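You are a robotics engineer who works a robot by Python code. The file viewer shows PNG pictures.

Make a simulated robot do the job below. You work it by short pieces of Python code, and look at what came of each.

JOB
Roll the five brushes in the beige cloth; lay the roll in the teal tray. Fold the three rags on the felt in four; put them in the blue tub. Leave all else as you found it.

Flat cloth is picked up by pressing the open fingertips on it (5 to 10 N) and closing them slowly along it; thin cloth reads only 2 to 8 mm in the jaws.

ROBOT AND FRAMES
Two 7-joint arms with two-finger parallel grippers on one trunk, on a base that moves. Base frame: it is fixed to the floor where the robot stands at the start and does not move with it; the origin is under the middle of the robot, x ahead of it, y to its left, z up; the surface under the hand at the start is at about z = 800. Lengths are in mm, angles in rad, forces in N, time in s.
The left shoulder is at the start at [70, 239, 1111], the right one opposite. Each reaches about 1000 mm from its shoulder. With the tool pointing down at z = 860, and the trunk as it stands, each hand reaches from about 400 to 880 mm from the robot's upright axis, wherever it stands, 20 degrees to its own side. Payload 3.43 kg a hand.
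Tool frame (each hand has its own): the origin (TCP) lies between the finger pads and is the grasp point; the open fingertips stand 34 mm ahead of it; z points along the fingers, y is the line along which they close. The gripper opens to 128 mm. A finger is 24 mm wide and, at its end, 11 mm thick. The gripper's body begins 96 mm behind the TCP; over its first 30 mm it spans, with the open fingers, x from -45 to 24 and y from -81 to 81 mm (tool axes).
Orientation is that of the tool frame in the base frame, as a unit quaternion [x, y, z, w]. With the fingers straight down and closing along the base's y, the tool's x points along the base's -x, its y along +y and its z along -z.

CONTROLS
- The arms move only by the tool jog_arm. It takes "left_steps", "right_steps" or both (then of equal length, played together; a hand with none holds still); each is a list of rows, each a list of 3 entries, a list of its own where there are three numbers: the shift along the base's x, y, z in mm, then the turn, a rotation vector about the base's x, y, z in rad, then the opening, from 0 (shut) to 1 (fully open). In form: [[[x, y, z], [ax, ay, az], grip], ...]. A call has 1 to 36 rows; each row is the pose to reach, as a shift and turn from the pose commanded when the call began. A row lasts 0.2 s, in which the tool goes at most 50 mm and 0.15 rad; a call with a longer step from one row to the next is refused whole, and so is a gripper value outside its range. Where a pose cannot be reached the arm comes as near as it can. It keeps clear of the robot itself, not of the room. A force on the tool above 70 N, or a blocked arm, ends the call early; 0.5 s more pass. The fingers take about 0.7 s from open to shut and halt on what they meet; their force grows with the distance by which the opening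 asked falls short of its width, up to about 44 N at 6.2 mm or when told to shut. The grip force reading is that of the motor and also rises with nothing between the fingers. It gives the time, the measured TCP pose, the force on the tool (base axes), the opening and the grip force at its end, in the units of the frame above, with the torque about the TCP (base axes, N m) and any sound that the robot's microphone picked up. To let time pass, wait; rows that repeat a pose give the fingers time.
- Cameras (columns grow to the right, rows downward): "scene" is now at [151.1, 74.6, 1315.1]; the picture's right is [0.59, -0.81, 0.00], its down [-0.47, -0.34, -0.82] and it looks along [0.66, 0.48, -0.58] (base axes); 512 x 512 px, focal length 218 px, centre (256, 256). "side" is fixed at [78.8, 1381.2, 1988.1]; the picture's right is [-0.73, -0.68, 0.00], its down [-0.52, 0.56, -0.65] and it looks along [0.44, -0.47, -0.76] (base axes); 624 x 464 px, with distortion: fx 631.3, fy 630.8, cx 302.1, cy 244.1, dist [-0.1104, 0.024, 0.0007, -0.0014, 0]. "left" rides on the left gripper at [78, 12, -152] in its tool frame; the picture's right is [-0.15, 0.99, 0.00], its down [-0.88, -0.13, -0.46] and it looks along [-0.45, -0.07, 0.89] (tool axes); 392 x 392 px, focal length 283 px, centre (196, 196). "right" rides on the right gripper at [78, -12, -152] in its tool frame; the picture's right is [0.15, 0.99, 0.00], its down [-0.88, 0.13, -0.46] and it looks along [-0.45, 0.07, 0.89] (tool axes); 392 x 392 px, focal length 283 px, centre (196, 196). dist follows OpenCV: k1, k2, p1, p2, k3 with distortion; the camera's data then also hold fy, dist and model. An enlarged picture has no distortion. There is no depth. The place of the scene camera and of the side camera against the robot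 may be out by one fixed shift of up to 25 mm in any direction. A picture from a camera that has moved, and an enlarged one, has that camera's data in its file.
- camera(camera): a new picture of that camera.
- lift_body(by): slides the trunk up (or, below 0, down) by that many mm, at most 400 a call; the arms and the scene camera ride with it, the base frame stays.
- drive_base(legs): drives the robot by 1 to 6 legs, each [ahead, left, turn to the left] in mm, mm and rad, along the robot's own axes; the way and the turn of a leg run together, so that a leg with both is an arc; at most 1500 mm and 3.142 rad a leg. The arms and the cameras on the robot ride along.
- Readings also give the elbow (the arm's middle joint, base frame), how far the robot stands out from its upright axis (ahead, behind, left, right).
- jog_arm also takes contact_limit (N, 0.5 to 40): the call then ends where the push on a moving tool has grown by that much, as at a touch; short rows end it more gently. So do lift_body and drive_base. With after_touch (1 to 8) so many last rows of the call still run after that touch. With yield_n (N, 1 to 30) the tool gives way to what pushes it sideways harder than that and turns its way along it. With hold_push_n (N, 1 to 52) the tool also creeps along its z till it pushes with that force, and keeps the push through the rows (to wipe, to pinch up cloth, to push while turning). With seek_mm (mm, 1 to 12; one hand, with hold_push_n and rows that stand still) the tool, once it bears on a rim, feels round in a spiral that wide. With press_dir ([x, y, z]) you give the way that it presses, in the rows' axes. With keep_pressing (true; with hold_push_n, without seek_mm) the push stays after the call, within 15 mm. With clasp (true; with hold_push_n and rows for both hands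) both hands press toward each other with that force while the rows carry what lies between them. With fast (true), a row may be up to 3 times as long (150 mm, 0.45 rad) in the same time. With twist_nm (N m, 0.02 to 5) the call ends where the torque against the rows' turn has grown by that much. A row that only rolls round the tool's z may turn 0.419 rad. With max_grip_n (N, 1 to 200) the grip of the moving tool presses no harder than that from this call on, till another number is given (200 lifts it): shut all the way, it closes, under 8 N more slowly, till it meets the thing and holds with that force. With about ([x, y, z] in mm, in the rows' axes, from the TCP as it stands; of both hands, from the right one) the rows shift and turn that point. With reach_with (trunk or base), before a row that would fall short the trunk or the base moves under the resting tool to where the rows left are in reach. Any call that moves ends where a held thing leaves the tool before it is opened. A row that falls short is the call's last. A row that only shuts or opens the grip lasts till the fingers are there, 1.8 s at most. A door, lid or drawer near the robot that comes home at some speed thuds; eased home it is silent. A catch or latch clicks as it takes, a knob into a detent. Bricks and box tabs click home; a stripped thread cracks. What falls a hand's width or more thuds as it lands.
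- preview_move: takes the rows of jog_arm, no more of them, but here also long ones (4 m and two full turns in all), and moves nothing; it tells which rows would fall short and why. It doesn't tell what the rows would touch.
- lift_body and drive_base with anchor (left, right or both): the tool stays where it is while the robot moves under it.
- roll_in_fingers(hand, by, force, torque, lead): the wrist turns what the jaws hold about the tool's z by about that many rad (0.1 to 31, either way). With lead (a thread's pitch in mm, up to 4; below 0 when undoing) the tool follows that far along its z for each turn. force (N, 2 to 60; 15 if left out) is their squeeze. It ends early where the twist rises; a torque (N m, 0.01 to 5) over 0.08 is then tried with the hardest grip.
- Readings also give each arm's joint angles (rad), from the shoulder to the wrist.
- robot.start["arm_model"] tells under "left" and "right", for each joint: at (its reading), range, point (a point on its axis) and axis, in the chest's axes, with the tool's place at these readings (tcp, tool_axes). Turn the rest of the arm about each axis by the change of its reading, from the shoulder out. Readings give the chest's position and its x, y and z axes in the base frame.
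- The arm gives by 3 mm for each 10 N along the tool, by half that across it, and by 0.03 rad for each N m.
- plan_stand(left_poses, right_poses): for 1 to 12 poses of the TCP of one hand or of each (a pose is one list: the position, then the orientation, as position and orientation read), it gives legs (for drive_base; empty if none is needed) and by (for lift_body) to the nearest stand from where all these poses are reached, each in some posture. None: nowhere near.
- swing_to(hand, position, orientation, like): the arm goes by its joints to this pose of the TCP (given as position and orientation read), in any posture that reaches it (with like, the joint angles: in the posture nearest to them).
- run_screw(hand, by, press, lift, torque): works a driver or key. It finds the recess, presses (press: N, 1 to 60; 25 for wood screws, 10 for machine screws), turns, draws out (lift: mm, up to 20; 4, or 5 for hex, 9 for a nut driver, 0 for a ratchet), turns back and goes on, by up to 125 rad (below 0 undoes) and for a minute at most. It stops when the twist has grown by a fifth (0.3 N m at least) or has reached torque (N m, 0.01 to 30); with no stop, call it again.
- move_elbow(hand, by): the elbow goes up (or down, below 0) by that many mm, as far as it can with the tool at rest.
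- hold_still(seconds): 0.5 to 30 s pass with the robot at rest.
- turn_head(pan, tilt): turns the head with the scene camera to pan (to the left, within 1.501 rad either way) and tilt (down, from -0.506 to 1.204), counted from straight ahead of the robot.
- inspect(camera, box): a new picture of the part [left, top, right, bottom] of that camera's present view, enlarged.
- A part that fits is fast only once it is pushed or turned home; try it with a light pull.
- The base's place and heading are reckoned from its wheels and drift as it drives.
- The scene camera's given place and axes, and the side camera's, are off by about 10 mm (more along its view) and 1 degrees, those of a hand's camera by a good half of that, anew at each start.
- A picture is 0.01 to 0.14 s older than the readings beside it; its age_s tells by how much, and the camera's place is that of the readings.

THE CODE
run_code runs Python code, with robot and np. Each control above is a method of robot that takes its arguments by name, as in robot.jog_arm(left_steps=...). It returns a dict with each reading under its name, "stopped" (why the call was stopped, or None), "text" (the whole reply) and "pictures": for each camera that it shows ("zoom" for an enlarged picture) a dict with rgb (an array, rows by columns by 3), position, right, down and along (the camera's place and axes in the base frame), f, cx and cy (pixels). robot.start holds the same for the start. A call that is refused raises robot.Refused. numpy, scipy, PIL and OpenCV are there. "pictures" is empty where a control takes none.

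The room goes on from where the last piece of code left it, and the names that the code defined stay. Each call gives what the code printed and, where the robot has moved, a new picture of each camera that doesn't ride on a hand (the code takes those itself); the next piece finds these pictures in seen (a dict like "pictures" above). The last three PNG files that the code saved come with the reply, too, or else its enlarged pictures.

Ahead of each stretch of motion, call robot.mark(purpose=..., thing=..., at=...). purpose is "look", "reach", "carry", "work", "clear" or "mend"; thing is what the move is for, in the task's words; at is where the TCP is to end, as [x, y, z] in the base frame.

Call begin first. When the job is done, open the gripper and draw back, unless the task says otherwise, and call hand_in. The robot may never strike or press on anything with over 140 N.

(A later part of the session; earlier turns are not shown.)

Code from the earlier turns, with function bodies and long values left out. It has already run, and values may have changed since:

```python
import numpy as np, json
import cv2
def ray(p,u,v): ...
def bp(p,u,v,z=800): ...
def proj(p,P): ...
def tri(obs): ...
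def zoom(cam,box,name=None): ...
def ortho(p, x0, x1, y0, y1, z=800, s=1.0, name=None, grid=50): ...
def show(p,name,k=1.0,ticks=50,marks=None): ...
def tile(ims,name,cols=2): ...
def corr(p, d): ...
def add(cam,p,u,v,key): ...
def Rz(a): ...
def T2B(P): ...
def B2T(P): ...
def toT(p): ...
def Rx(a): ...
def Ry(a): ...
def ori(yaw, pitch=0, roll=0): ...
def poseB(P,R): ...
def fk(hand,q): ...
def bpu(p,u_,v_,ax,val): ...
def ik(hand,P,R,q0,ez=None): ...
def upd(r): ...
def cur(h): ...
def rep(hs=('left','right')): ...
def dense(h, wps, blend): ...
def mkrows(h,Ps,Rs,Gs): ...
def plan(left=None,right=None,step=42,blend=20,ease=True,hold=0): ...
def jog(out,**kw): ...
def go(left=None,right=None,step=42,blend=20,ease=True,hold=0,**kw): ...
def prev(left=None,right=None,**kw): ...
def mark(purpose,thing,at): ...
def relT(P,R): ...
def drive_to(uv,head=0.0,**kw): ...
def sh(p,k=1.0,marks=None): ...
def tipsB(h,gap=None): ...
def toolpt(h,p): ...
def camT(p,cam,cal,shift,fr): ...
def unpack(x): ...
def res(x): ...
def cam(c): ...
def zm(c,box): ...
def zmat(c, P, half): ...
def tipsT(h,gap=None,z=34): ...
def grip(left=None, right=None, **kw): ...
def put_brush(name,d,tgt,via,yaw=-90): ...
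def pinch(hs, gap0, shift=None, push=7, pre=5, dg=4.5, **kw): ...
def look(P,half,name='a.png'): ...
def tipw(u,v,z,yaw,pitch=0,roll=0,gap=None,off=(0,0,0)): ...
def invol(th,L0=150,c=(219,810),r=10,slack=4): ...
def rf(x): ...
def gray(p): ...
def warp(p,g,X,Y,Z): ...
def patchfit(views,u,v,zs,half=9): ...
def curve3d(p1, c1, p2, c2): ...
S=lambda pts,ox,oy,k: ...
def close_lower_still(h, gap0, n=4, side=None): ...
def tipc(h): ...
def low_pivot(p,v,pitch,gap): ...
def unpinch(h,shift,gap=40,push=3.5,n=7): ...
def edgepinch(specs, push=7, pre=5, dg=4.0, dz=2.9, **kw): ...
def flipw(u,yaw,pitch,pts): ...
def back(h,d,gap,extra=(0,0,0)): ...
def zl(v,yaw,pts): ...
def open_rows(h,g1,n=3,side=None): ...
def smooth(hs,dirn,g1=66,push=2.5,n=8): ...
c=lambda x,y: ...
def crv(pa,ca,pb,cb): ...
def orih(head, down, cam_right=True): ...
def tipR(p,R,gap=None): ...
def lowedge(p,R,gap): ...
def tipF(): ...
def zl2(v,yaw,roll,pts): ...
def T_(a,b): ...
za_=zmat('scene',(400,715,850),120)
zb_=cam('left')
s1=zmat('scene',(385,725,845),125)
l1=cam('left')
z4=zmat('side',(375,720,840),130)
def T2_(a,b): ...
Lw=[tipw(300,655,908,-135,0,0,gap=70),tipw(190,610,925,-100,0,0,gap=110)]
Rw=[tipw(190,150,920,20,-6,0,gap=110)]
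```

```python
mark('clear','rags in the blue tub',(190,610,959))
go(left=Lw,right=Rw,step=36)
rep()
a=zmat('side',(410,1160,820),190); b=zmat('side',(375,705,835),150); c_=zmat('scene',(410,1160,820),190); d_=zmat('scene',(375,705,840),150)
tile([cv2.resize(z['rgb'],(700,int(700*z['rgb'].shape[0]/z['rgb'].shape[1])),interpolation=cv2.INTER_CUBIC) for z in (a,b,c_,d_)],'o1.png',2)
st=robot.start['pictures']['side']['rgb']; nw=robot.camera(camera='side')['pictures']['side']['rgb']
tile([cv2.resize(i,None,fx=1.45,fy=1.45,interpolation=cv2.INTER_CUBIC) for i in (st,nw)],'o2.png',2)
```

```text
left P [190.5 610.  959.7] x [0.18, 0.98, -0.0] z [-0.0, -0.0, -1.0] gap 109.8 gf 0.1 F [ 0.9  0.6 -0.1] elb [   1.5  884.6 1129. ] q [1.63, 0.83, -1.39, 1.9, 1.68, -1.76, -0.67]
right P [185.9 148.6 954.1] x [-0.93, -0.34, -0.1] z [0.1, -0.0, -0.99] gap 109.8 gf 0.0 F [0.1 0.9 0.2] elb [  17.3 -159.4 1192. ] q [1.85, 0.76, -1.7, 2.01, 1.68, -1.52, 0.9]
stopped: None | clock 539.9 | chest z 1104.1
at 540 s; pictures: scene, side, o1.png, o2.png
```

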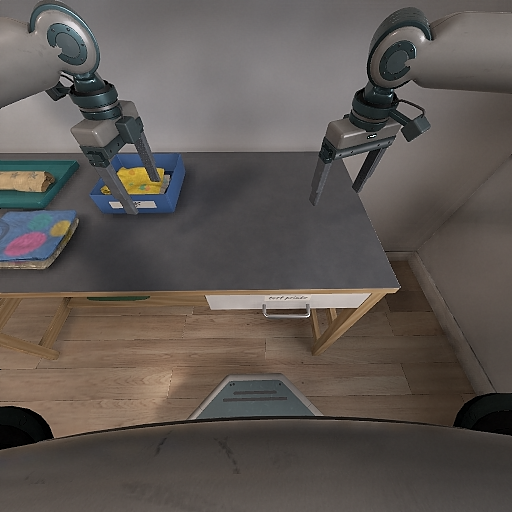

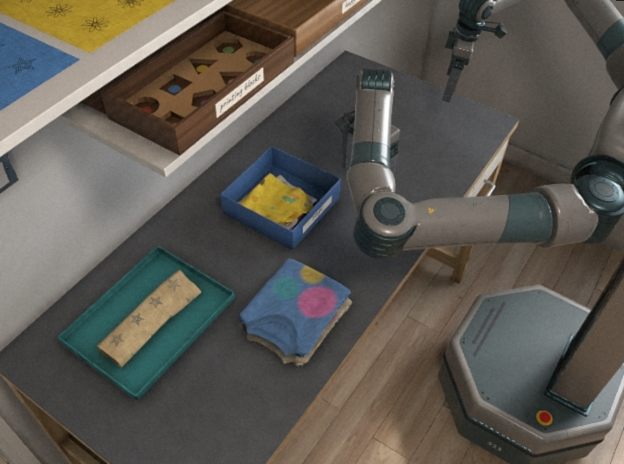

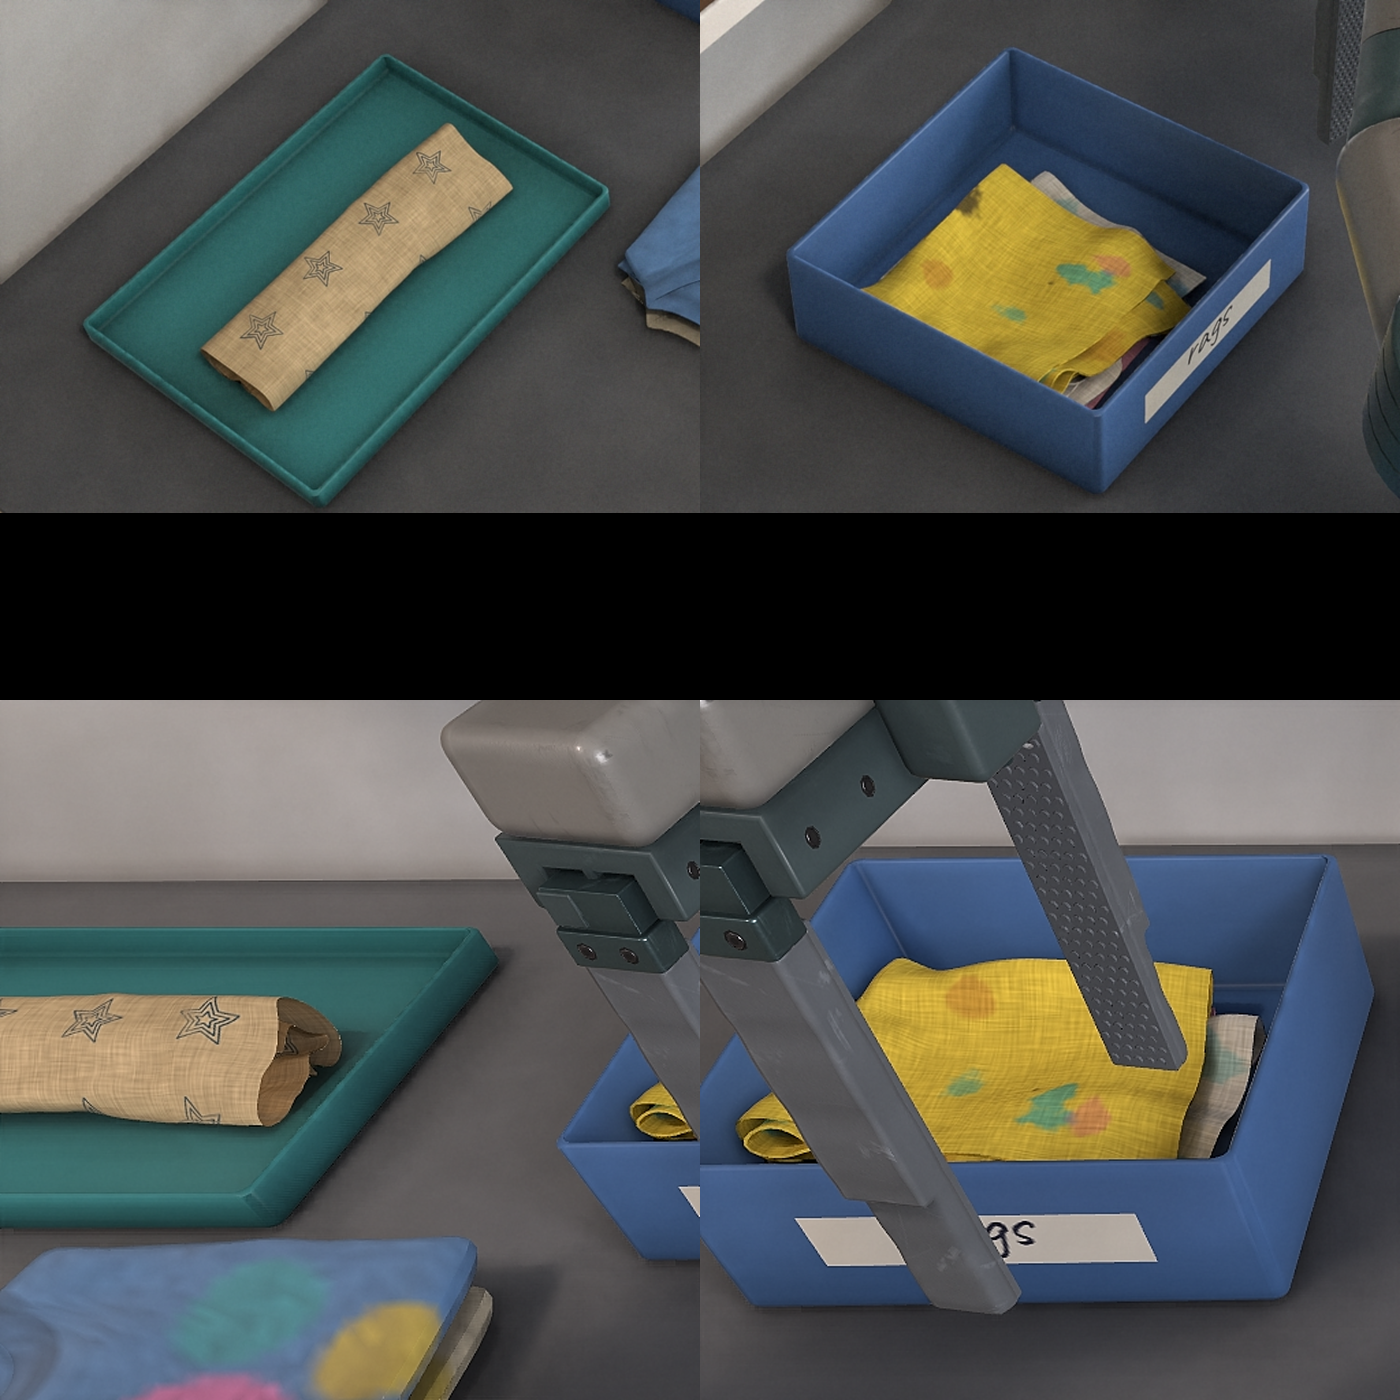

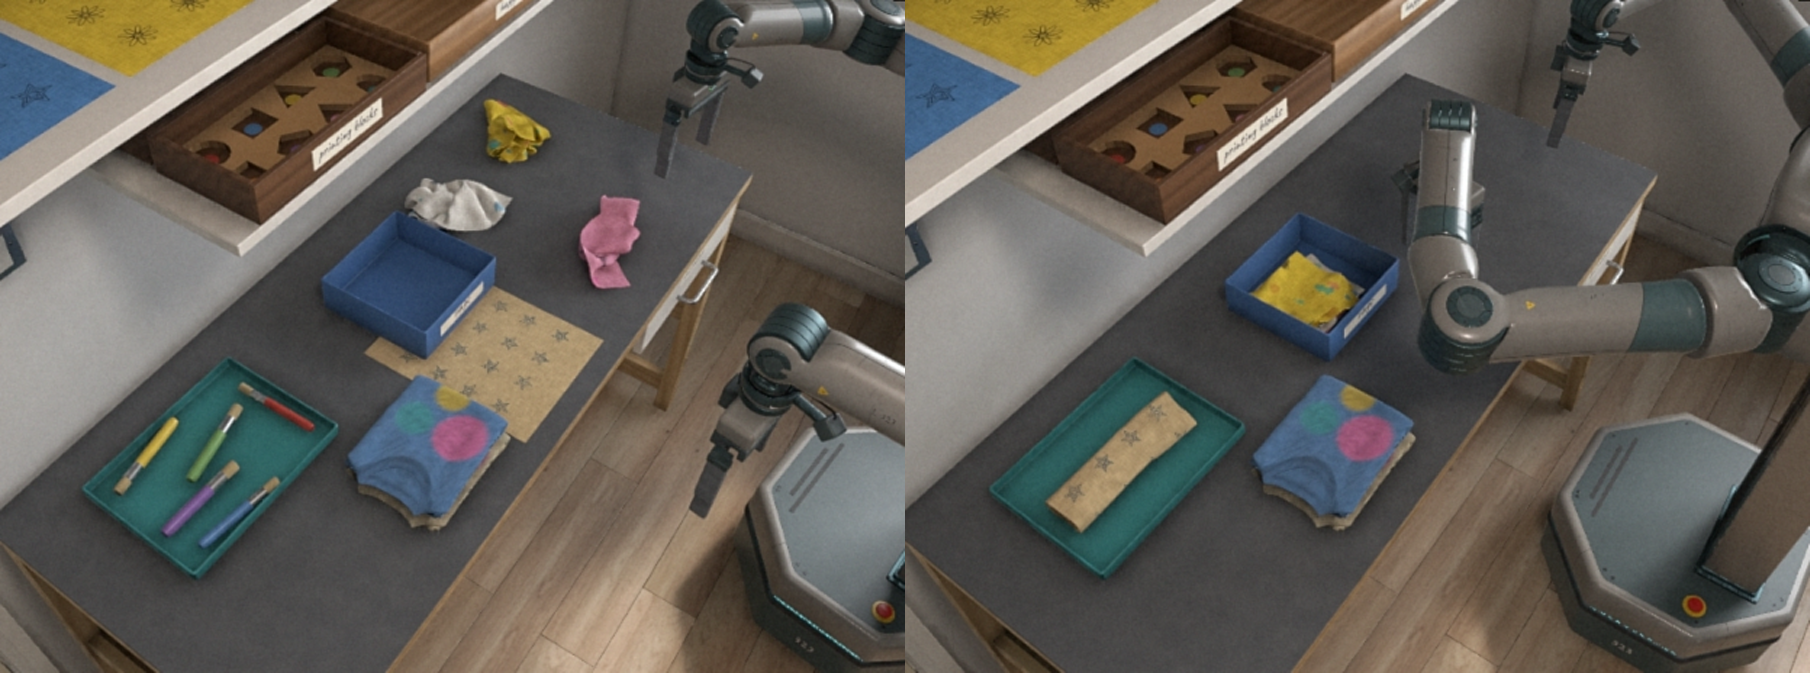

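Request:
hand_in()

```text
Handed in.
```

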